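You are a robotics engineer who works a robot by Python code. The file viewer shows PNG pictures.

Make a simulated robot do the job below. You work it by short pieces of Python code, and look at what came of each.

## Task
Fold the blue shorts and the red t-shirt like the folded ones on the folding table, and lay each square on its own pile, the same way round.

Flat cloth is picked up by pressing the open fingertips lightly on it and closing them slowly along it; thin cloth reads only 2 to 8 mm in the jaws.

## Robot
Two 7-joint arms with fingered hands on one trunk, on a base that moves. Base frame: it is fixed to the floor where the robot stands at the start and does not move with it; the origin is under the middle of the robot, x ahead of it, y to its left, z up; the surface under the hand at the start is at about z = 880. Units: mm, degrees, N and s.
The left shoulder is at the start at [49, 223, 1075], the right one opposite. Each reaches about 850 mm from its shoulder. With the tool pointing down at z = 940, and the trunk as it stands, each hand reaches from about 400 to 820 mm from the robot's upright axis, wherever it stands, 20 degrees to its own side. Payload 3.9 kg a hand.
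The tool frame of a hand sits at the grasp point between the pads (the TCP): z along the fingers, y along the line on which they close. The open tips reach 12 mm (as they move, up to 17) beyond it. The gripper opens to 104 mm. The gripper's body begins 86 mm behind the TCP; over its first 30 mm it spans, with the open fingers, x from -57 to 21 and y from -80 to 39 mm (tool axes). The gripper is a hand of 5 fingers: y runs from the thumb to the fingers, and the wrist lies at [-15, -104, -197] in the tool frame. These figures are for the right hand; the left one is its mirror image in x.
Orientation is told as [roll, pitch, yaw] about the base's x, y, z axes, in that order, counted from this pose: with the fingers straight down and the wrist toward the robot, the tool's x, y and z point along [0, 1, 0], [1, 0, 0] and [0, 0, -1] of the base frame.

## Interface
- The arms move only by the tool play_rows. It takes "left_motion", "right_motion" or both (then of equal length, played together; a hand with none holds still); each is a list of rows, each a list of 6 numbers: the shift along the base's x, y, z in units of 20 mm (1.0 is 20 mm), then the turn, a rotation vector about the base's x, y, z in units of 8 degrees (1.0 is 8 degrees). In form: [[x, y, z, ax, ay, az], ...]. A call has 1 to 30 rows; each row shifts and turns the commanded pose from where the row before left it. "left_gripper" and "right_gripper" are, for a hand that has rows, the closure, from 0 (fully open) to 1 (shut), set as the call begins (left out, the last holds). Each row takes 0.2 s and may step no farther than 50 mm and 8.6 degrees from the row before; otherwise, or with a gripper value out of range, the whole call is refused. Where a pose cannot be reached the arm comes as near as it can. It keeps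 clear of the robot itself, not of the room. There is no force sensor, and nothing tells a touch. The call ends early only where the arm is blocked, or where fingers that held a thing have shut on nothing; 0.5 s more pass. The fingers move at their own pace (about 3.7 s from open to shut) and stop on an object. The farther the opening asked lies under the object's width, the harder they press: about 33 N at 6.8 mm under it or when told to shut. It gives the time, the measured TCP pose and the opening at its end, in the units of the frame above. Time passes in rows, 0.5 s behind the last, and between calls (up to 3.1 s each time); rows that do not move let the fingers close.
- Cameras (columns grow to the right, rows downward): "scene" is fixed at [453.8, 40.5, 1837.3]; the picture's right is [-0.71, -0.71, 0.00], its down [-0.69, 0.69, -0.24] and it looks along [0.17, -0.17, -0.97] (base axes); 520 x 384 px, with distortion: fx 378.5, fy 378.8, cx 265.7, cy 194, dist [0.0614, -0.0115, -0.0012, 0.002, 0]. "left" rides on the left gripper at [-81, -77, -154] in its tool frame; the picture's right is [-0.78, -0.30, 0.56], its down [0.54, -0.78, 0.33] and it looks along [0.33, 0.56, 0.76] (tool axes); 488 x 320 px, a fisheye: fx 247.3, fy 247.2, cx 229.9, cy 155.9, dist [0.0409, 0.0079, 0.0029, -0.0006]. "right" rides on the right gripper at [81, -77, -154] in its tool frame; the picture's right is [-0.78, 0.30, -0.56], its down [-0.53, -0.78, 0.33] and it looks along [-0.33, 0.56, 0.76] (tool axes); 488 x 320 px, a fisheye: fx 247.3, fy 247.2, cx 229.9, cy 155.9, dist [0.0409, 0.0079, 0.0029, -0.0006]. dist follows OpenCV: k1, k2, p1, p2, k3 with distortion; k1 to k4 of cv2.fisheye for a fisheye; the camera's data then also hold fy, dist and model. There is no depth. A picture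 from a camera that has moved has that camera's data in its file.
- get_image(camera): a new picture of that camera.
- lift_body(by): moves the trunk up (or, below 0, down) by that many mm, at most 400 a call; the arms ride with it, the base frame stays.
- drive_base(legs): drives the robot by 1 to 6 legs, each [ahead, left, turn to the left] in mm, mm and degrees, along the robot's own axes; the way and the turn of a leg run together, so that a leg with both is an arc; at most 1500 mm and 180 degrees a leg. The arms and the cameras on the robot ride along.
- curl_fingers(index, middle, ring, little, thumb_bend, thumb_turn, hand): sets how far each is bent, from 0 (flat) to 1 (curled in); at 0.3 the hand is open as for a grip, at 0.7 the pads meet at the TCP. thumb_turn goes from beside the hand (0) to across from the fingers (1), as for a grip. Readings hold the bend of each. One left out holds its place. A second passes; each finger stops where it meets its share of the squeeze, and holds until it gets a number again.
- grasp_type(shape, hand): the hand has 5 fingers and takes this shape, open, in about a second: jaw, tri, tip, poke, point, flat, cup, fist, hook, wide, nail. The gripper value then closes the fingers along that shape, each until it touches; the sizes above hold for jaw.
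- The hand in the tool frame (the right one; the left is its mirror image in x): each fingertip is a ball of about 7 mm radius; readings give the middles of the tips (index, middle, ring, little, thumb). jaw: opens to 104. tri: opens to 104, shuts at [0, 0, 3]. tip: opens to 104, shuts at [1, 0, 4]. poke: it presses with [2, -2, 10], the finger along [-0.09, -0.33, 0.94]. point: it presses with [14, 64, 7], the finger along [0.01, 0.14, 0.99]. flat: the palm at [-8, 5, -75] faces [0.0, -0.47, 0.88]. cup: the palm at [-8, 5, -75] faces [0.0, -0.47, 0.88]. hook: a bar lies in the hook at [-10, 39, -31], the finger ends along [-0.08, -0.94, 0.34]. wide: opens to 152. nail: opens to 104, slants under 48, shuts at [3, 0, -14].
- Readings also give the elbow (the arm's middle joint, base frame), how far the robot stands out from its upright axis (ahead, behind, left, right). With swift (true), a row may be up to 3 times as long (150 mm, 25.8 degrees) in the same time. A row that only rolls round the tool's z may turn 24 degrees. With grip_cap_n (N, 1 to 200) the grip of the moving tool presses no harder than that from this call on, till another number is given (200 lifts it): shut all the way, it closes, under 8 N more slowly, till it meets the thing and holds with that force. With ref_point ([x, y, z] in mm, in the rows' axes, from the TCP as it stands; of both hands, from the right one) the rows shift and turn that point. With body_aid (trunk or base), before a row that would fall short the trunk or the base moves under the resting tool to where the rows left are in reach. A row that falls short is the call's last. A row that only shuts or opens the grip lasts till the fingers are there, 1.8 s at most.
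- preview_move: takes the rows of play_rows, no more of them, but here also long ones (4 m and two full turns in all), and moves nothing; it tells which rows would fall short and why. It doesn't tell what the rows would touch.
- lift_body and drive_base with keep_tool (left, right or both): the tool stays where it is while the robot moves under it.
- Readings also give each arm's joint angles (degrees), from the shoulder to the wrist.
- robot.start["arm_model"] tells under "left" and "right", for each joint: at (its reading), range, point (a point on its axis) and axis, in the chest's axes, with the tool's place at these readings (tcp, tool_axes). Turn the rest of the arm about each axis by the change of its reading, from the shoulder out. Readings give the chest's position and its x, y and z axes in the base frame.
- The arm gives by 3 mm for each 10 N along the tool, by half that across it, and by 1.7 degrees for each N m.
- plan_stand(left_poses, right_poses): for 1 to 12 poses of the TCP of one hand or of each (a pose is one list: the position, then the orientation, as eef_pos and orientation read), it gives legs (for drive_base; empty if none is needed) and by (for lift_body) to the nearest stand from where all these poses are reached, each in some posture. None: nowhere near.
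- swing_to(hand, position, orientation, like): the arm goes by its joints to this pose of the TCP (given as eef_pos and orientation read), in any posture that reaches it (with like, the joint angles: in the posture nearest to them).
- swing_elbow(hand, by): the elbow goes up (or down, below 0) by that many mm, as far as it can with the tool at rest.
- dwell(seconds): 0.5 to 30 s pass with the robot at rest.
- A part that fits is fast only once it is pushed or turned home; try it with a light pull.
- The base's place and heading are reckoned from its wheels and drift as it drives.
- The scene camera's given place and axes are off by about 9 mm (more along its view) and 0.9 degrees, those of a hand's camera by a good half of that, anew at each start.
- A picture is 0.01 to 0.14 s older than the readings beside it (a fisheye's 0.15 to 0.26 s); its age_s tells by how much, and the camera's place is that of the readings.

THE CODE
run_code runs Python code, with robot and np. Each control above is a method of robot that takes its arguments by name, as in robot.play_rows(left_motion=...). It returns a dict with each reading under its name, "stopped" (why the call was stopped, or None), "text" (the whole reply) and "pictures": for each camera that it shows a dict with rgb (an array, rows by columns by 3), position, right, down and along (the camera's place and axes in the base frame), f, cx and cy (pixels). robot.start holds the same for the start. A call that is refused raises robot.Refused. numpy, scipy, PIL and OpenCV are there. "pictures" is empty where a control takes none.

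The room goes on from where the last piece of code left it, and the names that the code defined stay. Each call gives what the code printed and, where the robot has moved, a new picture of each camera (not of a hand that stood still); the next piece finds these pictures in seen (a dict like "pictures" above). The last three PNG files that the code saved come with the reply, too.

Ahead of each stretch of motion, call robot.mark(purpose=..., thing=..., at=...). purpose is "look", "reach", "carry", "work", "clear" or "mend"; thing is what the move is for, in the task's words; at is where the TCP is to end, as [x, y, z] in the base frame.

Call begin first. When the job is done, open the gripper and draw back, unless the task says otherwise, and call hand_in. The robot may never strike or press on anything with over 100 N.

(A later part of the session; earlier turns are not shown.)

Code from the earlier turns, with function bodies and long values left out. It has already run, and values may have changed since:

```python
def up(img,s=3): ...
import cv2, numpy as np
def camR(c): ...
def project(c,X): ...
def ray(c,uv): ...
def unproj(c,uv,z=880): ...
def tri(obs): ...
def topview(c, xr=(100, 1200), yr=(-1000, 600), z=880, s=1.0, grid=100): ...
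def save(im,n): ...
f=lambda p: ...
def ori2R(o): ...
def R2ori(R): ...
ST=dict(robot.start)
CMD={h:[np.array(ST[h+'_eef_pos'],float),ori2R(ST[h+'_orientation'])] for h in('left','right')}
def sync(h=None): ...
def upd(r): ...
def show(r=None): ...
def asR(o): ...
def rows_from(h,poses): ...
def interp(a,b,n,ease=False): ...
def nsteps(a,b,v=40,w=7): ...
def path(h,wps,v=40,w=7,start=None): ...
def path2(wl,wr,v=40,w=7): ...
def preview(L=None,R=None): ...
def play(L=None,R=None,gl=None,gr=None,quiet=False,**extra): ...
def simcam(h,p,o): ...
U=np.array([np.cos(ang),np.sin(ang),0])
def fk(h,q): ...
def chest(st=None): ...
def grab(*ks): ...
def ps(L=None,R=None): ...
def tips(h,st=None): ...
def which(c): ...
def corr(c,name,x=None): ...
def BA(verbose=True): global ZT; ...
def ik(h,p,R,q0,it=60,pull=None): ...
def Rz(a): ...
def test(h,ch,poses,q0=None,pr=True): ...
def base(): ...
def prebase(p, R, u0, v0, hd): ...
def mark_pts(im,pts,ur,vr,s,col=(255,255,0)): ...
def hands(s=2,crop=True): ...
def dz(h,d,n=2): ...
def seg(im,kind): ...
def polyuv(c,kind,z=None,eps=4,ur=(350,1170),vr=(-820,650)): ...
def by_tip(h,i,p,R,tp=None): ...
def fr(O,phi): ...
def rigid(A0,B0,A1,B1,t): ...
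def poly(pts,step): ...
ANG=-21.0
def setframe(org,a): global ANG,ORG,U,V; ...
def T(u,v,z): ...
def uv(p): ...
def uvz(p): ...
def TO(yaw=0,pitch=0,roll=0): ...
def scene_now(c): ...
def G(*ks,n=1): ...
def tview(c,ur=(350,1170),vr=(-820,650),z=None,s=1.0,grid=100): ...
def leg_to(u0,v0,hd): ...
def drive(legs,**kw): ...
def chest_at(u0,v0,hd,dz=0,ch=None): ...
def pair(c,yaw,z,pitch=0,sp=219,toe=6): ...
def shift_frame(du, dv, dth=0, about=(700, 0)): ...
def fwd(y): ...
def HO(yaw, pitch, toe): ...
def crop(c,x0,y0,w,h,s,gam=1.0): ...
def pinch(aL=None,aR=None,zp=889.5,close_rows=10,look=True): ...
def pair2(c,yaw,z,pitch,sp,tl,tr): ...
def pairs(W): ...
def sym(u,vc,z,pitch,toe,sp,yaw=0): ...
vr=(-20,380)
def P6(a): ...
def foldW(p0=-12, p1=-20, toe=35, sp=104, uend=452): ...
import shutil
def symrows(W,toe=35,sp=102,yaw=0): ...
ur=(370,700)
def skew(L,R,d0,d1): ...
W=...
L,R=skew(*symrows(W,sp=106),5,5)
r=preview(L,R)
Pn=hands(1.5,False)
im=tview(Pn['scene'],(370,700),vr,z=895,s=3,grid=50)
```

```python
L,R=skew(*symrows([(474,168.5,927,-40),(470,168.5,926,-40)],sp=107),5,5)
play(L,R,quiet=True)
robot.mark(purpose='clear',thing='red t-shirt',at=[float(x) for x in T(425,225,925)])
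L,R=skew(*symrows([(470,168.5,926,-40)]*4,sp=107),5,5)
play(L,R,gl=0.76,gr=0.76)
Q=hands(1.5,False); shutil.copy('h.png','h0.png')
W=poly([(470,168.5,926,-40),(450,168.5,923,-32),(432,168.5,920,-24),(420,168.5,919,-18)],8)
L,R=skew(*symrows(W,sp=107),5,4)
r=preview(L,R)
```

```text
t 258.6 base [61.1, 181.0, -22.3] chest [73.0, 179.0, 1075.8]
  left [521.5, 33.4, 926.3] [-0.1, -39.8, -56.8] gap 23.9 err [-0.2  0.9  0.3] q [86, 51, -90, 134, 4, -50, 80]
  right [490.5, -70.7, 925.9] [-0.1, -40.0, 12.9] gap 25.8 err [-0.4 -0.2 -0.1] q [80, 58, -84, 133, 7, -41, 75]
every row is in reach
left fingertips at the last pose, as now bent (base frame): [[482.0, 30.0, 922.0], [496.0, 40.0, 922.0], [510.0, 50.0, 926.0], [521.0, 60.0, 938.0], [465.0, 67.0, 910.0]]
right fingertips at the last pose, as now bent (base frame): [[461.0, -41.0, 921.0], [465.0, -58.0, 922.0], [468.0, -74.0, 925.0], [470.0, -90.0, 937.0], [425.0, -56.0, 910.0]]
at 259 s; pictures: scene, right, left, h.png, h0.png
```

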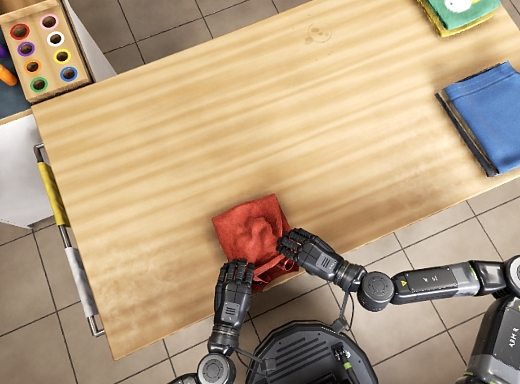

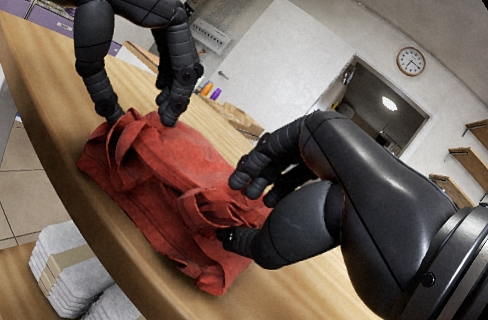

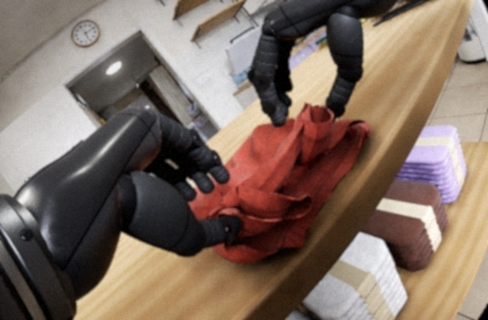

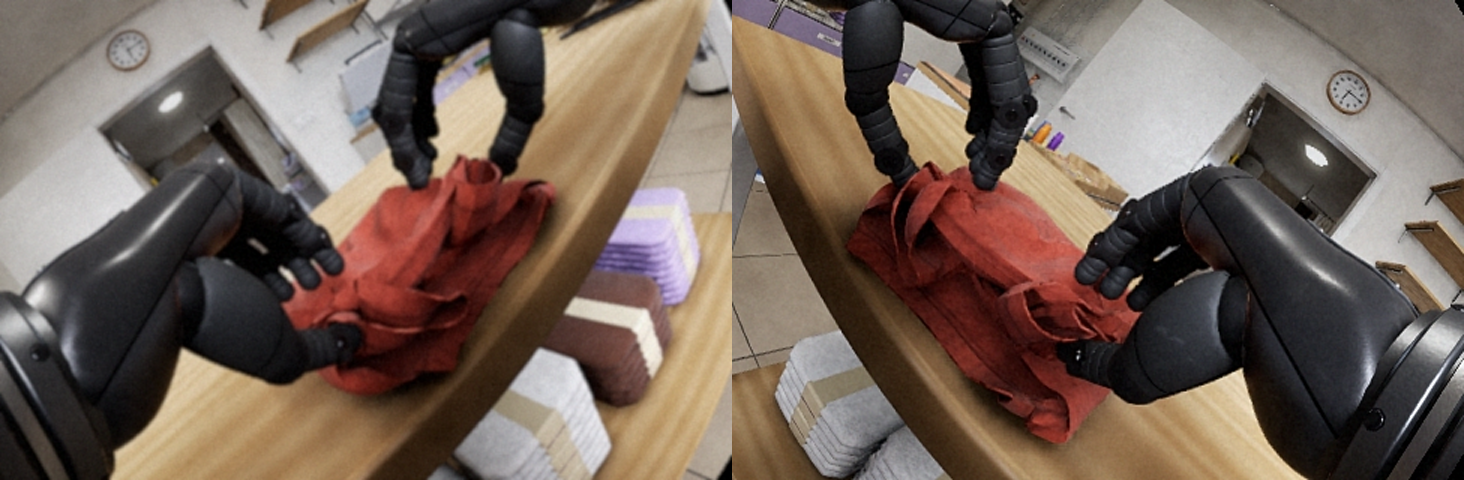

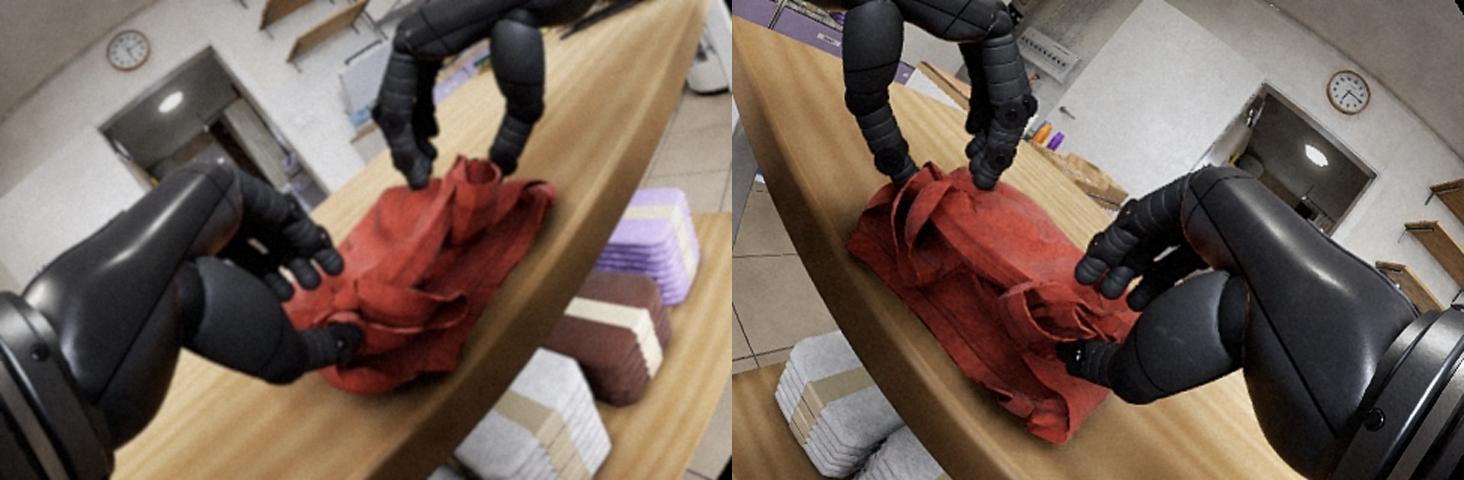

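```python
W=poly([(470,168.5,926,-40,107),(452,168.5,922,-29,112),(434,168.5,917,-18,120),(416,168.5,915,-10,128)],8)
pr=[sym(w[0],w[1],w[2],w[3],35,w[4]) for w in W]; L,R=skew([p[0] for p in pr],[p[1] for p in pr],5,3)
W=poly([(416,168.5,915,-10,128),(414,168.5,945,-8,140),(440,168.5,985,-6,170),(500,168.5,1005,-4,210)],26)
pr=[sym(w[0],w[1],w[2],w[3],35,w[4]) for w in W]; L+=[p[0] for p in pr]; R+=[p[1] for p in pr]
r=preview(L,R)
if 'every row is in reach' in r['text']:
    play(L,R)
Pn=hands(1.5,False)
im=tview(Pn['scene'],(370,700),vr,z=895,s=3,grid=50); save(im,'t.png')
```

```text
every row is in reach
left fingertips at the last pose, as now bent (base frame): [[579.0, 47.0, 1003.0], [593.0, 56.0, 1003.0], [607.0, 66.0, 1007.0], [620.0, 73.0, 1019.0], [562.0, 85.0, 1001.0]]
right fingertips at the last pose, as now bent (base frame): [[512.0, -118.0, 1002.0], [517.0, -134.0, 1003.0], [520.0, -151.0, 1006.0], [525.0, -165.0, 1018.0], [474.0, -132.0, 1000.0]]
t 261.8 base [61.1, 181.0, -22.3] chest [74.0, 178.6, 1075.7]
  left [572.9, 67.1, 1005.2] [-0.3, -3.8, -56.8] gap 23.9 err [-0.5 -0.   0.2] q [116, 43, -89, 108, 84, -64, 36]
  right [494.1, -128.2, 1004.6] [0.2, -4.0, 13.0] gap 25.5 err [-0.7 -0.6 -0.4] q [114, 49, -88, 109, 86, -64, 29]
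at 262 s; pictures: scene, right, left, h.png, t.png
```

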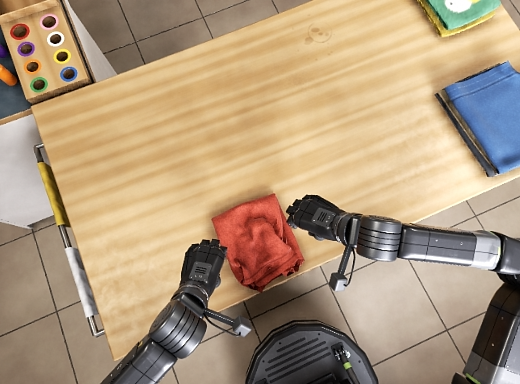

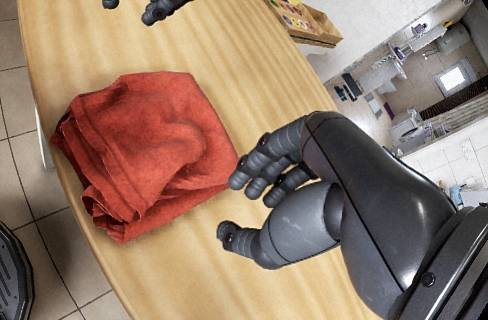

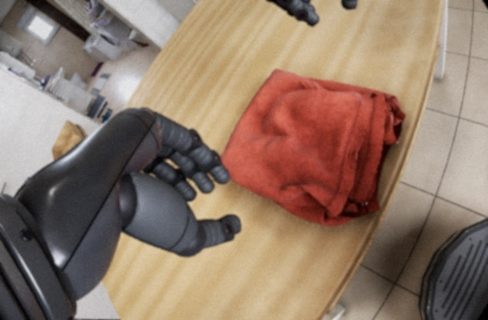

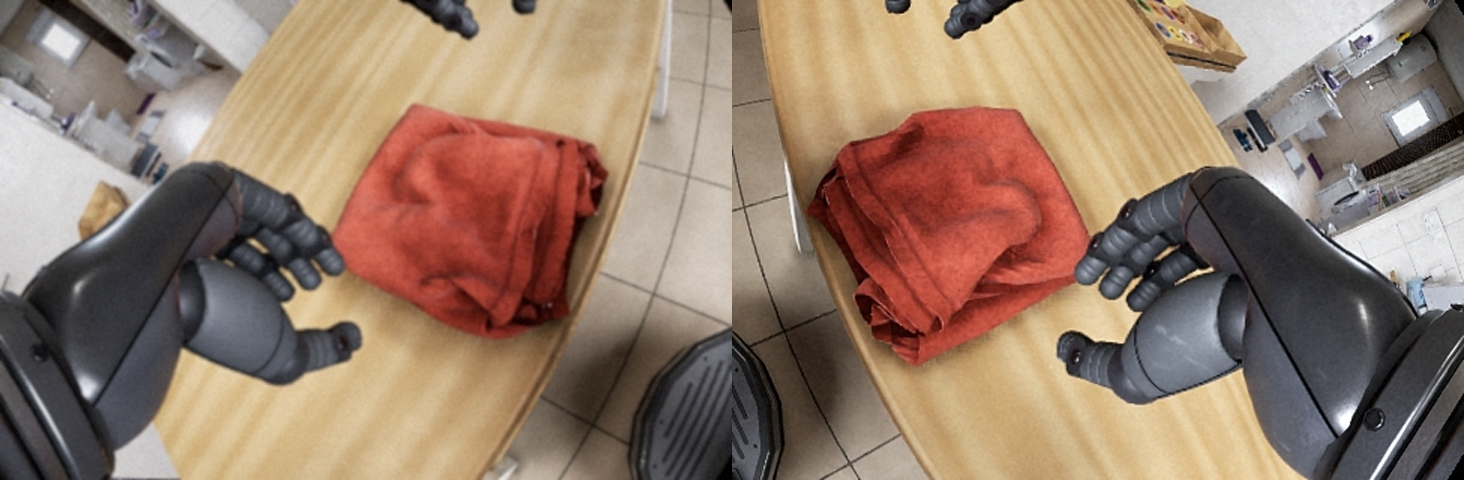

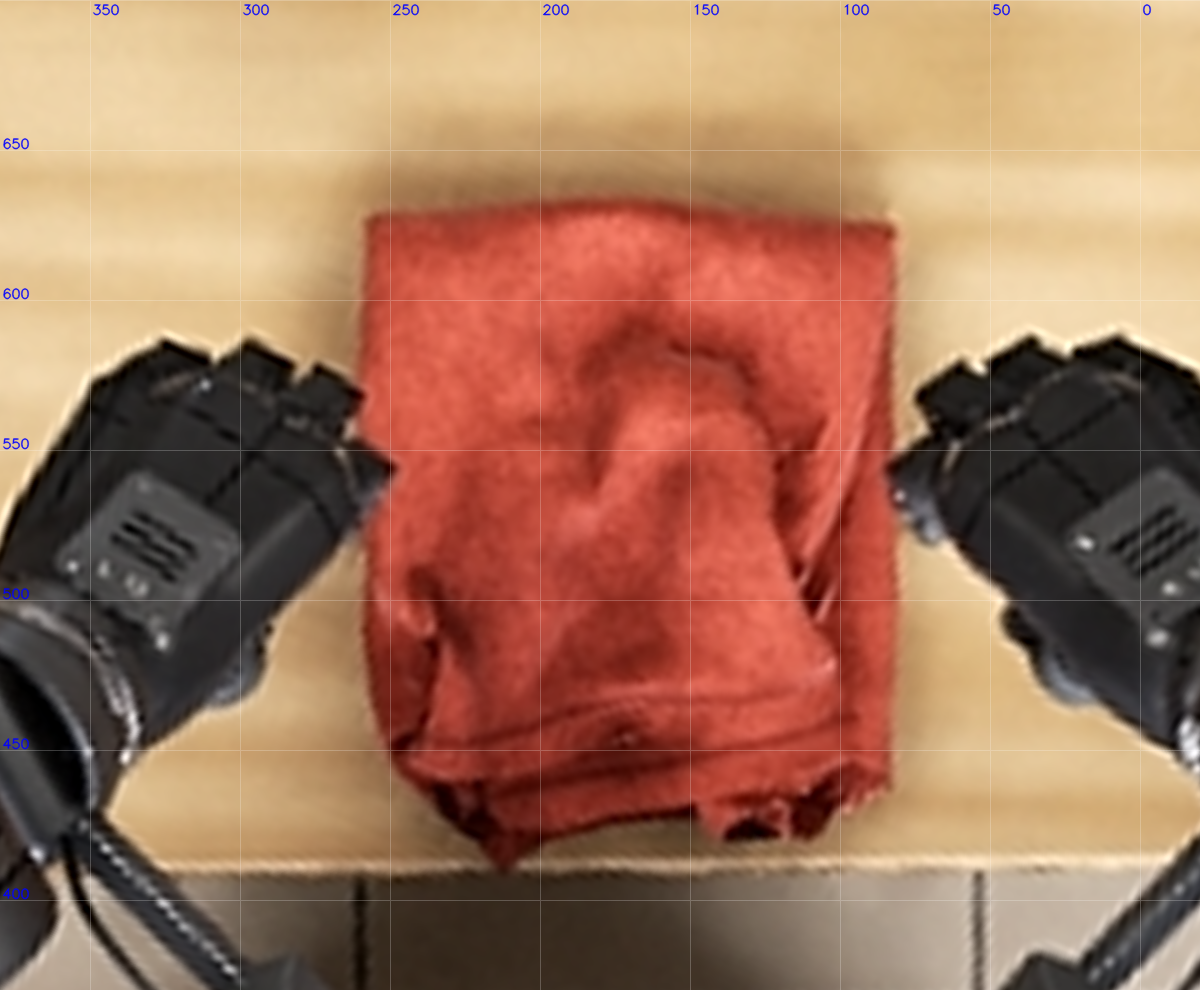

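```python
def layW(t=25,sp=130,p=(-25,-30,-38,-42),u1=1080):
    return [(u1,-630,1140,3,p[0],sp,-t,t),(1010,-634,1075,3,p[1],sp,-t,t),(940,-638,1000,3,p[2],sp,-t,t),(895,-640,950,3,p[3],sp,-t,t)]
def as6(P): return [list(a[0])+list(R2ori(a[1])) for a in P]
def stand_from(legs):
    b=base(); p=np.array(b[:2],float); th=b[2]
    for a,l,t in legs:
        tr=np.radians(t); k=1 if abs(tr)<1e-6 else np.sin(tr/2)/(tr/2)
        p=p+(Rz(th+t/2)@np.array([a,l,0])*k)[:2]; th+=t
    return uv(p).round(0),round(th-ANG,1)
for p in [(-25,-30,-38,-42),(-10,-15,-20,-25),(-60,-55,-50,-45)]:
    L,R=pairs(layW(p=p))
    legs,by=ps(as6(L),as6(R)); print(p,legs,by,stand_from(legs) if legs is not None else None)
for st in [(450,-1050,15),(480,-1050,25),(520,-1050,30),(420,-1040,25),(560,-1060,40)]:
    print(st); ch=chest_at(*st); L,R=pairs(layW())
    test('left',ch,L,q0=ST['left_joint angles']); test('right',ch,R,q0=ST['right_joint angles'])
```

```text
(-25, -30, -38, -42) [[675.0, -1200.0, 0.0], [0.0, 0.0, 60.0]] 100.0 (array([  651., -1016.]), np.float64(59.7))
(-10, -15, -20, -25) [[675.0, -1200.0, 0.0], [0.0, 0.0, 30.0]] 100.0 (array([  651., -1016.]), np.float64(29.7))
(-60, -55, -50, -45) [[600.0, -1200.0, 0.0], [0.0, 0.0, 30.0]] 100.0 (array([  576., -1016.]), np.float64(29.7))
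(450, -1050, 15)
l [1077. -565.] 1140 e 0 0 q [105, 34, -49, 45, 83, -68, -35] marg 43 elb [ 663. -585.] 1121
l [1007. -569.] 1075 e 0 0 q [84, 53, -42, 80, 83, -59, -23] marg 56 elb [ 573. -523.] 1038
l [ 937. -573.] 1000 e 0 0 q [53, 69, -29, 103, 85, -38, -22] marg 41 elb [ 459. -502.] 997
l [ 892. -575.] 950 e 0 0 q [21, 78, -11, 111, 90, -20, -28] marg 33 elb [ 391. -503.] 1007
r [1083. -695.] 1140 e 124 9 q [121, -23, -86, 7, 64, -58, 30] marg 0 elb [  777. -1040.] 1190
r [1013. -699.] 1075 e 0 0 q [114, -17, -88, 55, 43, -73, 61] marg 6 elb [  809. -1064.] 1163
r [ 943. -703.] 1000 e 0 0 q [104, -16, -91, 76, 23, -88, 75] marg 7 elb [  823. -1066.] 1106
r [ 898. -705.] 950 e 0 0 q [90, -18, -90, 82, 6, -97, 74] marg 5 elb [  814. -1055.] 1036
(480, -1050, 25)
l [1077. -565.] 1140 e 0 0 q [106, 21, -48, 38, 83, -68, -39] marg 36 elb [ 662. -602.] 1130
l [1007. -569.] 1075 e 0 0 q [86, 41, -44, 77, 82, -60, -25] marg 55 elb [ 575. -534.] 1037
l [ 937. -573.] 1000 e 0 0 q [60, 54, -32, 100, 81, -45, -25] marg 44 elb [ 471. -519.] 966
l [ 892. -575.] 950 e 0 0 q [38, 59, -20, 109, 83, -36, -31] marg 35 elb [ 406. -530.] 935
r [1083. -695.] 1140 e 0 0 q [119, -8, -84, 45, 51, -75, 49] marg 15 elb [  861. -1044.] 1192
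r [1013. -699.] 1075 e 0 0 q [117, -3, -92, 73, 45, -84, 71] marg 20 elb [  880. -1066.] 1182
r [ 943. -703.] 1000 e 0 0 q [116, -8, -103, 88, 38, -93, 91] marg 15 elb [  869. -1043.] 1171
r [ 898. -705.] 950 e 0 0 q [112, -14, -109, 92, 33, -101, 99] marg 9 elb [  853. -1013.] 1146
(520, -1050, 30)
l [1077. -565.] 1140 e 0 0 q [104, 21, -49, 46, 85, -68, -35] marg 44 elb [ 663. -586.] 1120
l [1007. -569.] 1075 e 0 0 q [86, 39, -45, 81, 84, -60, -24] marg 55 elb [ 576. -531.] 1035
l [ 937. -573.] 1000 e 0 0 q [60, 53, -33, 103, 83, -46, -26] marg 41 elb [ 474. -524.] 961
l [ 892. -575.] 950 e 0 0 q [38, 56, -19, 111, 85, -39, -34] marg 33 elb [ 412. -543.] 921
r [1083. -695.] 1140 e 0 0 q [122, 1, -89, 62, 54, -82, 59] marg 24 elb [  924. -1056.] 1211
r [1013. -699.] 1075 e 0 0 q [124, 1, -100, 83, 52, -87, 81] marg 24 elb [  921. -1058.] 1219
r [ 943. -703.] 1000 e 0 0 q [125, -8, -110, 95, 48, -95, 101] marg 15 elb [  891. -1016.] 1216
r [ 898. -705.] 950 e 0 0 q [121, -16, -114, 97, 46, -103, 110] marg 7 elb [ 868. -979.] 1188
(420, -1040, 25)
l [1077. -565.] 1140 e 71 11 q [119, 0, -46, 2, 88, -61, -63] marg 0 elb [ 647. -699.] 1205
l [1007. -569.] 1075 e 680 158 q [170, -23, -38, 2, 90, -100, -161] marg 0 elb [ 496. -910.] 1362
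l [ 937. -573.] 1000 e 655 150 q [170, -23, -55, 2, 91, -105, -155] marg 0 elb [ 501. -911.] 1359
l [ 892. -575.] 950 e 573 145 q [157, -23, -66, 2, 101, -112, -155] marg 0 elb [ 560. -886.] 1332
r [1083. -695.] 1140 e 0 0 q [117, -12, -82, 27, 52, -66, 37] marg 11 elb [  790. -1015.] 1183
r [1013. -699.] 1075 e 0 0 q [111, -1, -86, 66, 38, -79, 62] marg 22 elb [  836. -1065.] 1153
r [ 943. -703.] 1000 e 0 0 q [108, -1, -98, 85, 28, -89, 81] marg 22 elb [  838. -1060.] 1133
r [ 898. -705.] 950 e 0 0 q [106, -6, -105, 91, 24, -96, 91] marg 17 elb [  827. -1038.] 1118
(560, -1060, 40)
l [1077. -565.] 1140 e 0 0 q [105, 11, -48, 39, 88, -69, -41] marg 34 elb [ 667. -614.] 1130
l [1007. -569.] 1075 e 0 0 q [87, 30, -45, 76, 86, -62, -29] marg 53 elb [ 579. -556.] 1034
l [ 937. -573.] 1000 e 0 0 q [63, 41, -33, 99, 84, -52, -32] marg 45 elb [ 485. -557.] 944
l [ 892. -575.] 950 e 0 0 q [44, 43, -20, 107, 86, -49, -41] marg 37 elb [ 433. -586.] 889
r [1083. -695.] 1140 e 0 0 q [130, 12, -99, 77, 61, -88, 71] marg 27 elb [  982. -1056.] 1244
r [1013. -699.] 1075 e 0 0 q [133, 7, -108, 93, 60, -91, 91] marg 24 elb [  961. -1039.] 1257
r [ 943. -703.] 1000 e 0 0 q [133, -7, -117, 102, 60, -97, 112] marg 16 elb [ 908. -982.] 1256
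r [ 898. -705.] 950 e 0 0 q [129, -17, -120, 102, 60, -104, 121] marg 6 elb [ 875. -939.] 1225
at 262 s; pictures: scene
```

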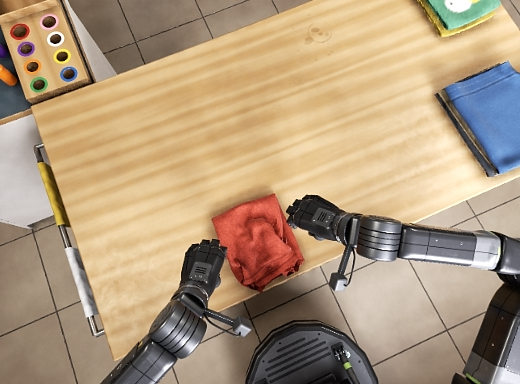

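```python
Pn=G(n=3)
ur=(390,690); vr=(40,300)
aL,aR=pair2((615.5,170.5),-1,891,3,125,-27,27)
tp0={'left':np.array([[-6.1,27.0,3.4],[11.2,27.0,3.1],[28.3,26.6,-0.3],[43.3,28.9,-12.4],[0,-28.2,2.7]])}; tp0['right']=tp0['left']*[-1,1,1]
ims=[]
for k in('left','scene','right'):
    im=tview(Pn[k],ur,vr,z=892,s=2,grid=50)
    for h,a in(('left',aL),('right',aR)):
        tp=a[0]+tp0[h]@a[1].T; mark_pts(im,tp,ur,vr,2)
        if k=='scene': print(h,[uvz(p).round(0).tolist() for p in tp])
    ims.append(im)
save(np.hstack(ims),'t.png')
r=preview(interp(CMD['left'],(aL[0]+[0,0,30],aL[1]),8)+[aL],interp(CMD['right'],(aR[0]+[0,0,30],aR[1]),8)+[aR])
```

```text
left [[637.0, 215.0, 886.0], [645.0, 230.0, 886.0], [653.0, 245.0, 889.0], [663.0, 258.0, 901.0], [592.0, 246.0, 890.0]]
right [[636.0, 125.0, 886.0], [643.0, 110.0, 886.0], [651.0, 94.0, 889.0], [660.0, 82.0, 901.0], [589.0, 96.0, 890.0]]
every row is in reach
left fingertips at the last pose, as now bent (base frame): [[674.0, -34.0, 886.0], [687.0, -23.0, 886.0], [700.0, -12.0, 890.0], [713.0, -4.0, 901.0], [652.0, 2.0, 889.0]]
right fingertips at the last pose, as now bent (base frame): [[635.0, -122.0, 886.0], [637.0, -139.0, 887.0], [639.0, -156.0, 889.0], [642.0, -171.0, 901.0], [596.0, -131.0, 889.0]]
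at 262 s; pictures: scene, t.png
```

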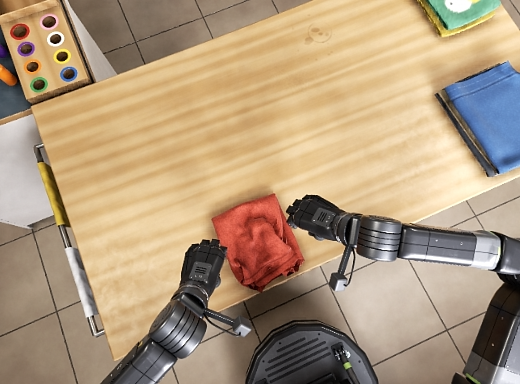

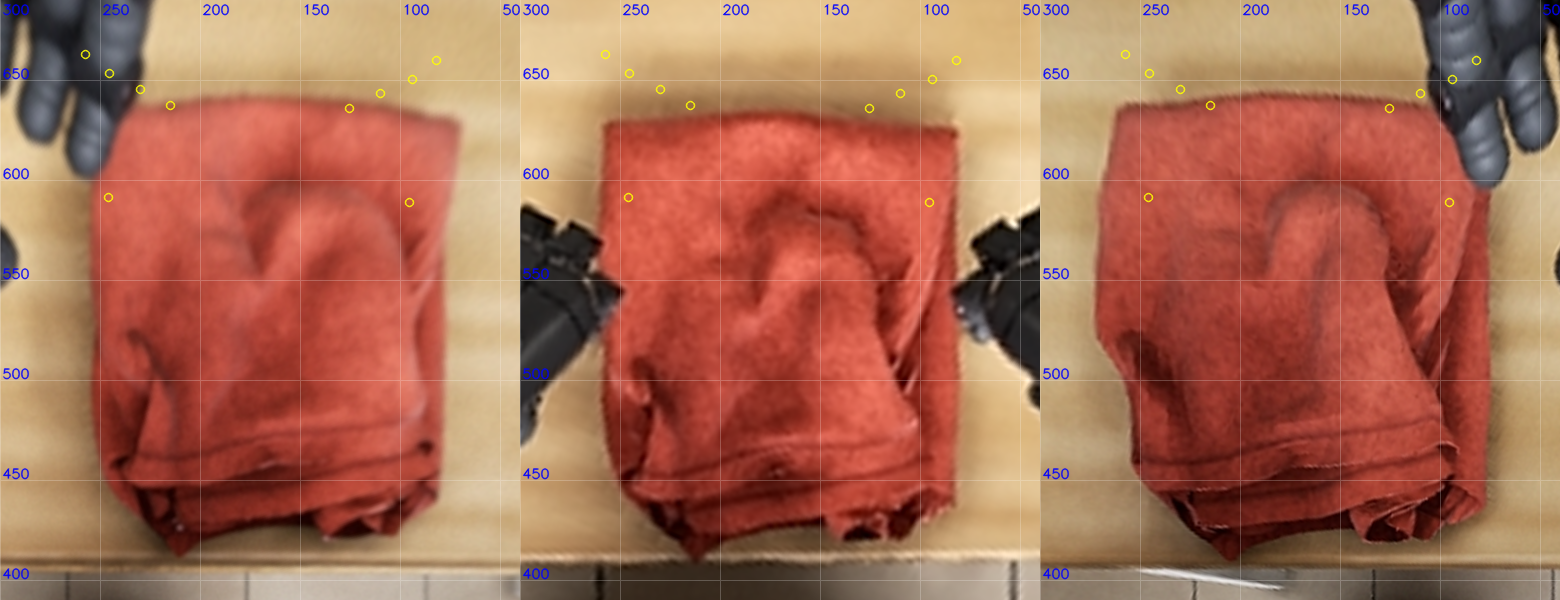

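```python
aL,aR=pair2((618,166.5),-1,891,3,125,-27,27)
robot.mark(purpose='reach',thing='red t-shirt',at=[float(x) for x in aL[0]])
W=poly([(500,168.5,1005,0,-4,210,-35,35),(570,167,985,-0.5,0,160,-31,31),(614,166.5,945,-1,3,128,-27,27),(618,166.5,915,-1,3,125,-27,27)],26)
L,R=pairs(W)
L+=interp(L[-1],aL,4); R+=interp(R[-1],aR,4)
r=preview(L,R)
if 'every row is in reach' in r['text']:
    play(L,R,gl=0.61,gr=0.61)
Pn=hands(1.5,False)
im=tview(Pn['scene'],(370,700),(-20,380),z=895,s=2.5,grid=50); save(im,'t.png')
```

```text
every row is in reach
left fingertips at the last pose, as now bent (base frame): [[675.0, -38.0, 886.0], [688.0, -27.0, 886.0], [701.0, -16.0, 890.0], [714.0, -8.0, 901.0], [653.0, -3.0, 889.0]]
right fingertips at the last pose, as now bent (base frame): [[636.0, -127.0, 886.0], [639.0, -144.0, 887.0], [640.0, -161.0, 889.0], [643.0, -176.0, 901.0], [597.0, -136.0, 889.0]]
t 264.6 base [61.1, 181.0, -22.3] chest [73.0, 179.0, 1076.3]
  left [666.7, -18.8, 894.1] [-1.4, 2.7, -49.8] gap 41.4 err [-0.5 -0.   3.1] q [103, 23, -94, 75, 80, -58, 30]
  right [618.2, -133.8, 895.5] [1.3, 2.8, 4.3] gap 40.3 err [-0.1  0.   4.5] q [103, 28, -93, 78, 81, -58, 28]
at 265 s; pictures: scene, right, left, h.png, t.png
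```

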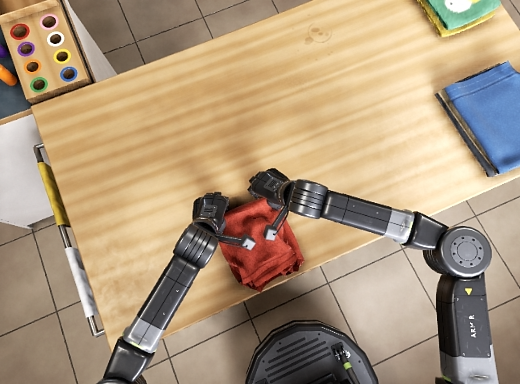

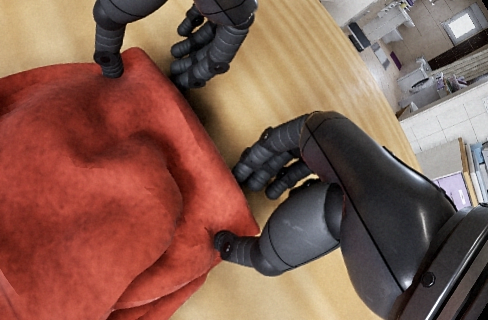

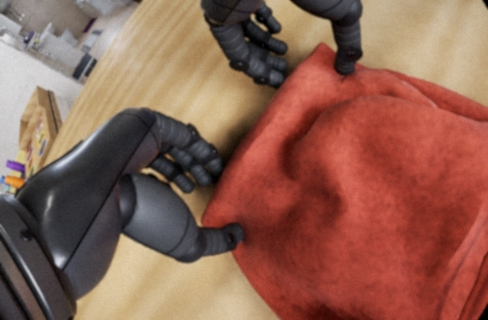

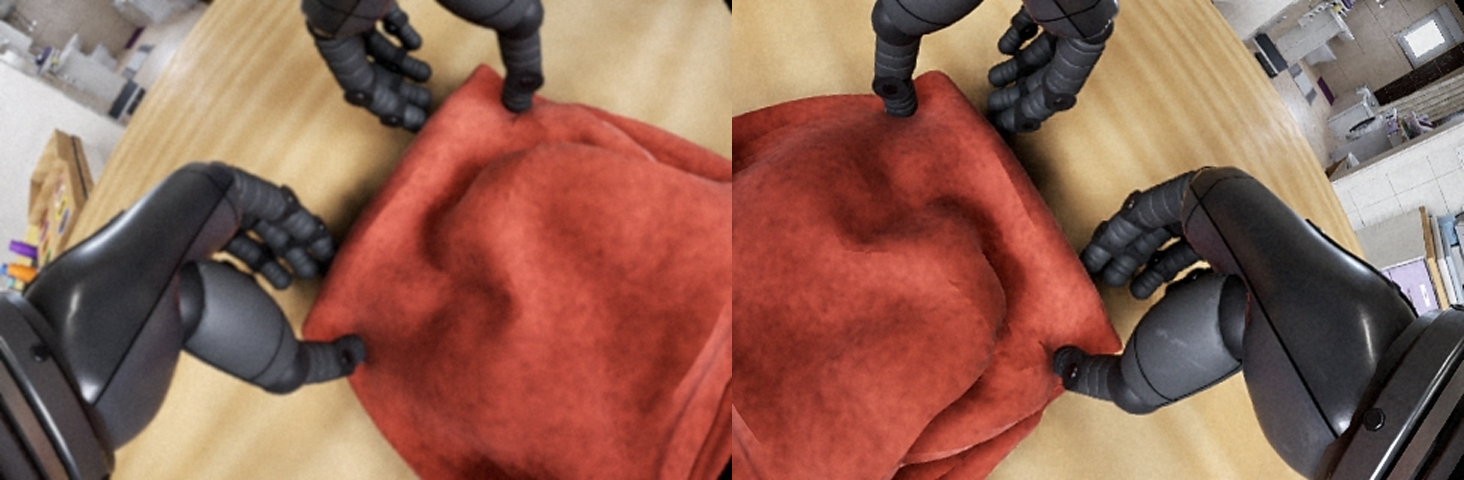

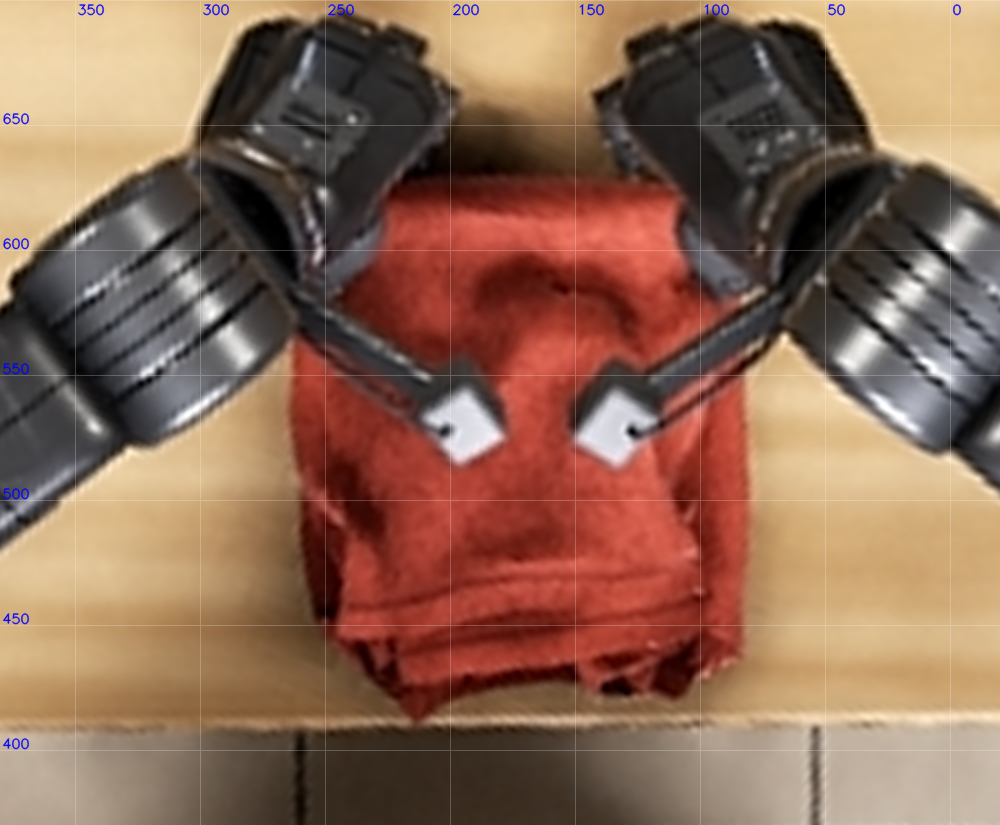

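```python
play(dz('left',0.5,9),dz('right',0.5,9),gl=1,gr=1)
Q=hands(1.5,False); shutil.copy('h.png','h0.png')
robot.mark(purpose='carry',thing='red t-shirt',at=[float(x) for x in T(890,-578,945)])
W=poly([(618,166.5,891.5,-1,3,125,-27,27),(616,166.5,920,-1,1,126,-27,27),(603,166.5,962,-0.5,-3,128,-27,27)],15)
L,R=pairs(W); play(L,R)
Pn=hands(1.5,False)
im=tview(Pn['scene'],(370,700),(-20,380),z=895,s=2.5,grid=50); save(im,'t.png')
```

```text
t 268.8 base [61.1, 181.0, -22.3] chest [72.9, 179.0, 1076.1]
  left [666.1, -19.4, 894.7] [-1.5, 2.6, -49.8] gap 0.0 err [-1.1 -0.6  3.2] q [103, 23, -94, 75, 80, -58, 30]
  right [618.2, -132.8, 895.9] [1.4, 2.7, 4.3] gap 0.0 err [-0.1  1.   4.4] q [103, 28, -93, 78, 81, -58, 28]
t 270.4 base [61.1, 181.0, -22.3] chest [74.0, 178.5, 1076.7]
  left [652.3, -11.8, 962.9] [1.2, -2.7, -49.2] gap 0.0 err [-1.  -0.2  0.9] q [111, 26, -94, 84, 78, -60, 36]
  right [604.0, -130.0, 963.1] [-1.3, -2.8, 4.5] gap 0.0 err [-0.4 -0.2  1.1] q [110, 32, -92, 87, 78, -60, 33]
at 271 s; pictures: scene, right, left, h0.png, h.png, t.png
```

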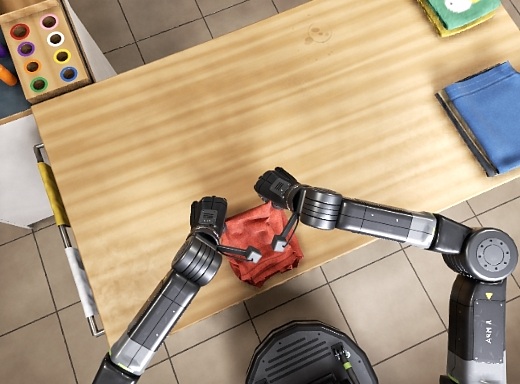

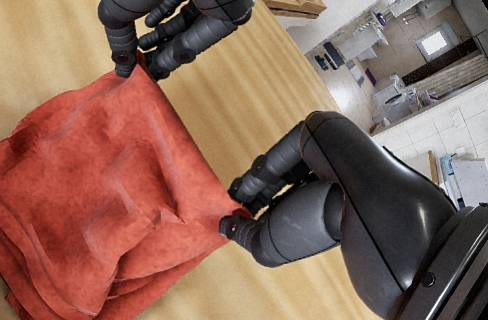

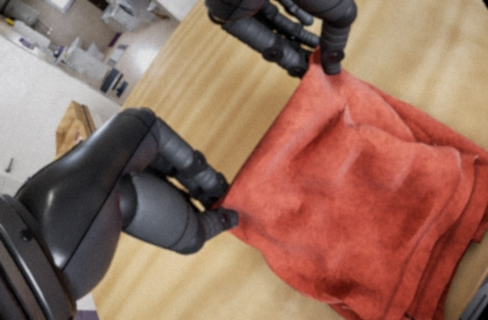

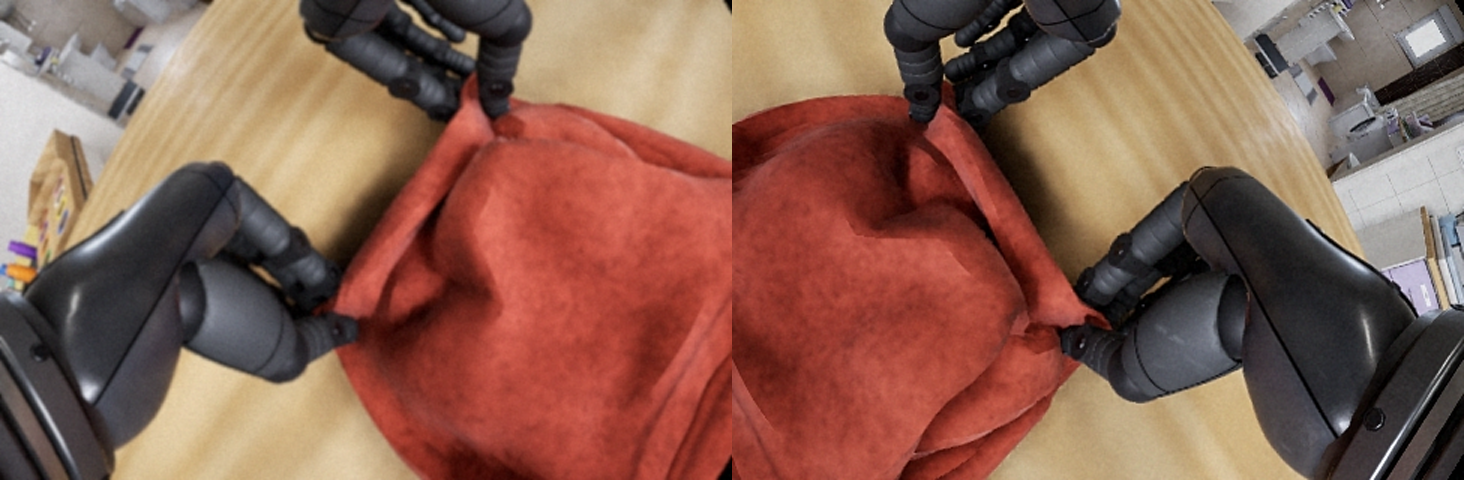

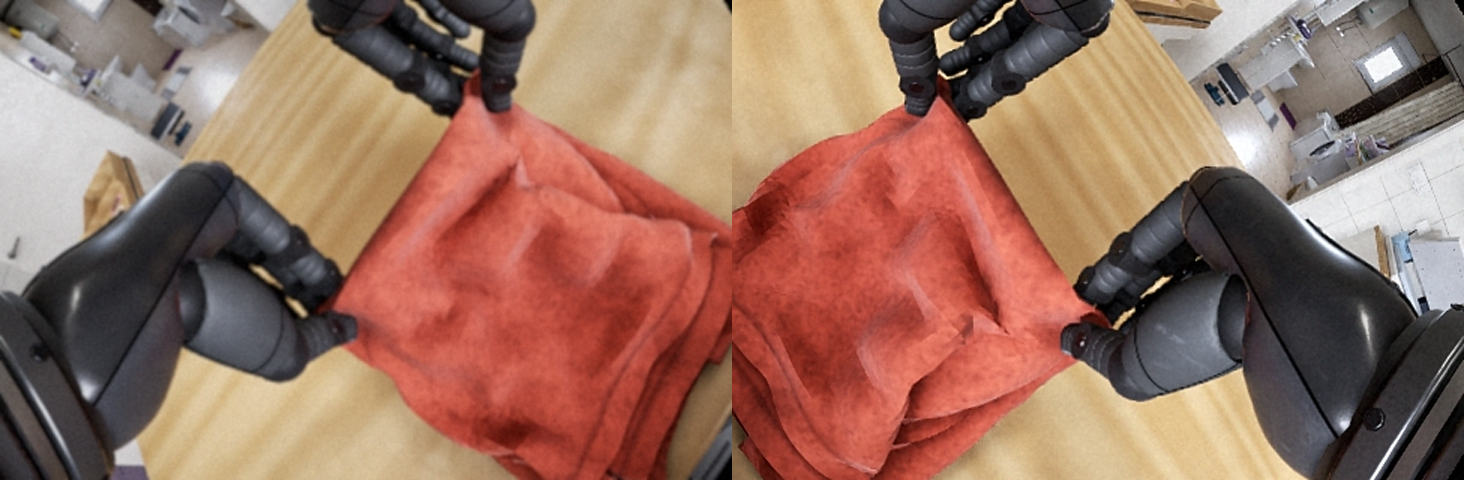

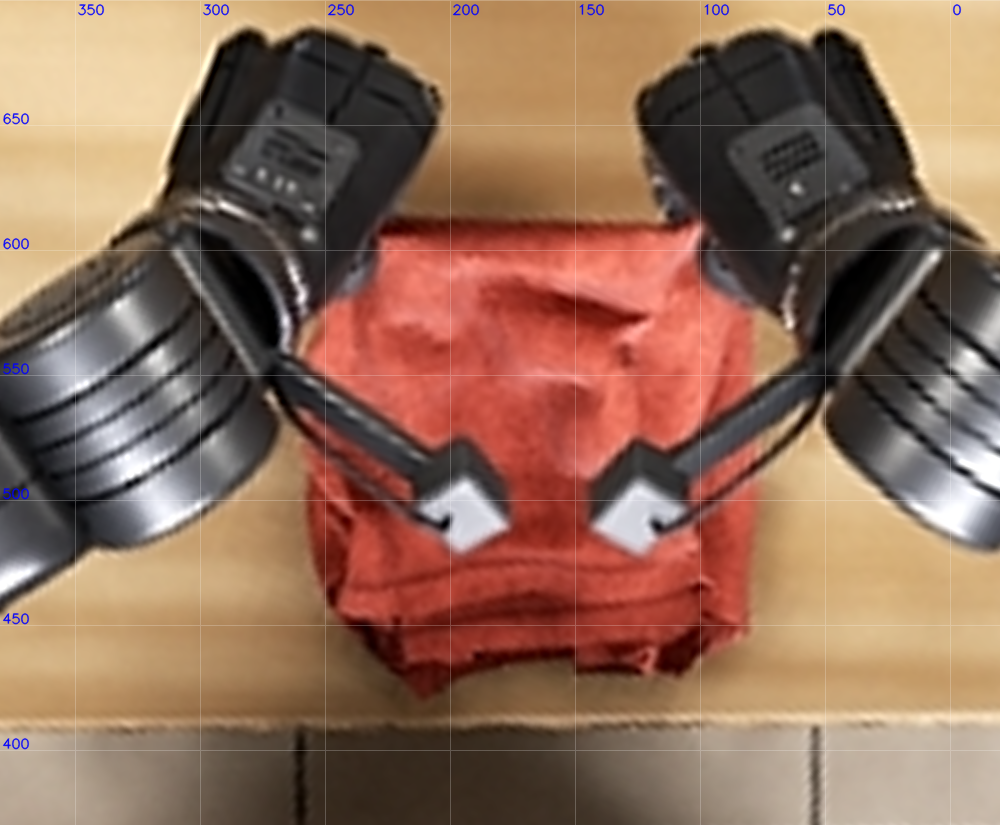

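```python
W=poly([(603,166.5,962,-0.5,-3,128,-27,27),(580,166.5,1015,0,-11,128,-27,27),(560,166.5,1055,0,-19,128,-27,27),(552,166.5,1085,0,-25,128,-27,27)],22)
L,R=pairs(W)
r=preview(L,R)
if 'every row is in reach' in r['text']:
    play(L,R)
    print({k:ST[k] for k in ST if 'chest' in k or 'elbow' in k})
    r=upd(robot.lift_body(by=100)); sync(); show(r)
    print({k:ST[k] for k in ST if 'chest' in k or 'elbow' in k or 'stands' in k})
    print(uvz(CMD['left'][0]),uvz(CMD['right'][0]))
Pn=hands(1.5,False)
save(up(Pn['scene']['rgb'],2),'s.png')
```

```text
every row is in reach
left fingertips at the last pose, as now bent (base frame): [[603.0, 2.0, 1082.0], [615.0, 14.0, 1084.0], [625.0, 27.0, 1091.0], [632.0, 37.0, 1106.0], [596.0, 18.0, 1077.0]]
right fingertips at the last pose, as now bent (base frame): [[559.0, -106.0, 1081.0], [560.0, -122.0, 1084.0], [558.0, -139.0, 1090.0], [555.0, -151.0, 1105.0], [543.0, -112.0, 1077.0]]
t 272.5 base [61.1, 181.0, -22.3] chest [73.2, 178.8, 1076.6]
  left [605.1, 7.7, 1086.0] [11.9, -22.0, -51.4] gap 0.0 err [-0.4 -0.1  1. ] q [122, 34, -90, 107, 60, -65, 53]
  right [557.5, -110.8, 1086.3] [-11.8, -22.4, 7.3] gap 0.0 err [-0.1  0.1  1.3] q [120, 41, -88, 110, 61, -64, 48]
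{'left_elbow': [495.0, 425.0, 1188.0], 'right_elbow': [172.0, -317.0, 1172.0], 'chest position': [73.2, 178.8, 1076.6], 'chest axes': [[0.916, -0.3753, -0.1417], [0.3791, 0.9253, 0.0003], [0.131, -0.054, 0.9899]]}
t 274.5 base [61.1, 181.0, -22.3] chest [46.3, 189.9, 1178.4]
  left [606.0, 7.3, 1184.2] [11.9, -22.2, -51.5] gap 0.0 err [0. 0. 0.] q [90, 27, -60, 102, 47, -80, 36]
  right [558.0, -111.0, 1184.3] [-11.6, -22.1, 7.2] gap 0.0 err [0. 0. 0.] q [89, 33, -58, 104, 50, -78, 32]
{'left_elbow': [493.0, 390.0, 1179.0], 'right_elbow': [198.0, -289.0, 1173.0], 'stands out': [600.0, 370.0, 430.0, 460.0], 'chest position': [46.3, 189.9, 1178.4], 'chest axes': [[0.9246, -0.3788, -0.039], [0.3791, 0.9253, 0.0002], [0.036, -0.015, 0.9992]]}
[ 553.  230. 1184.] [ 552.  103. 1184.]
at 275 s; pictures: scene, right, left, h.png, s.png
```

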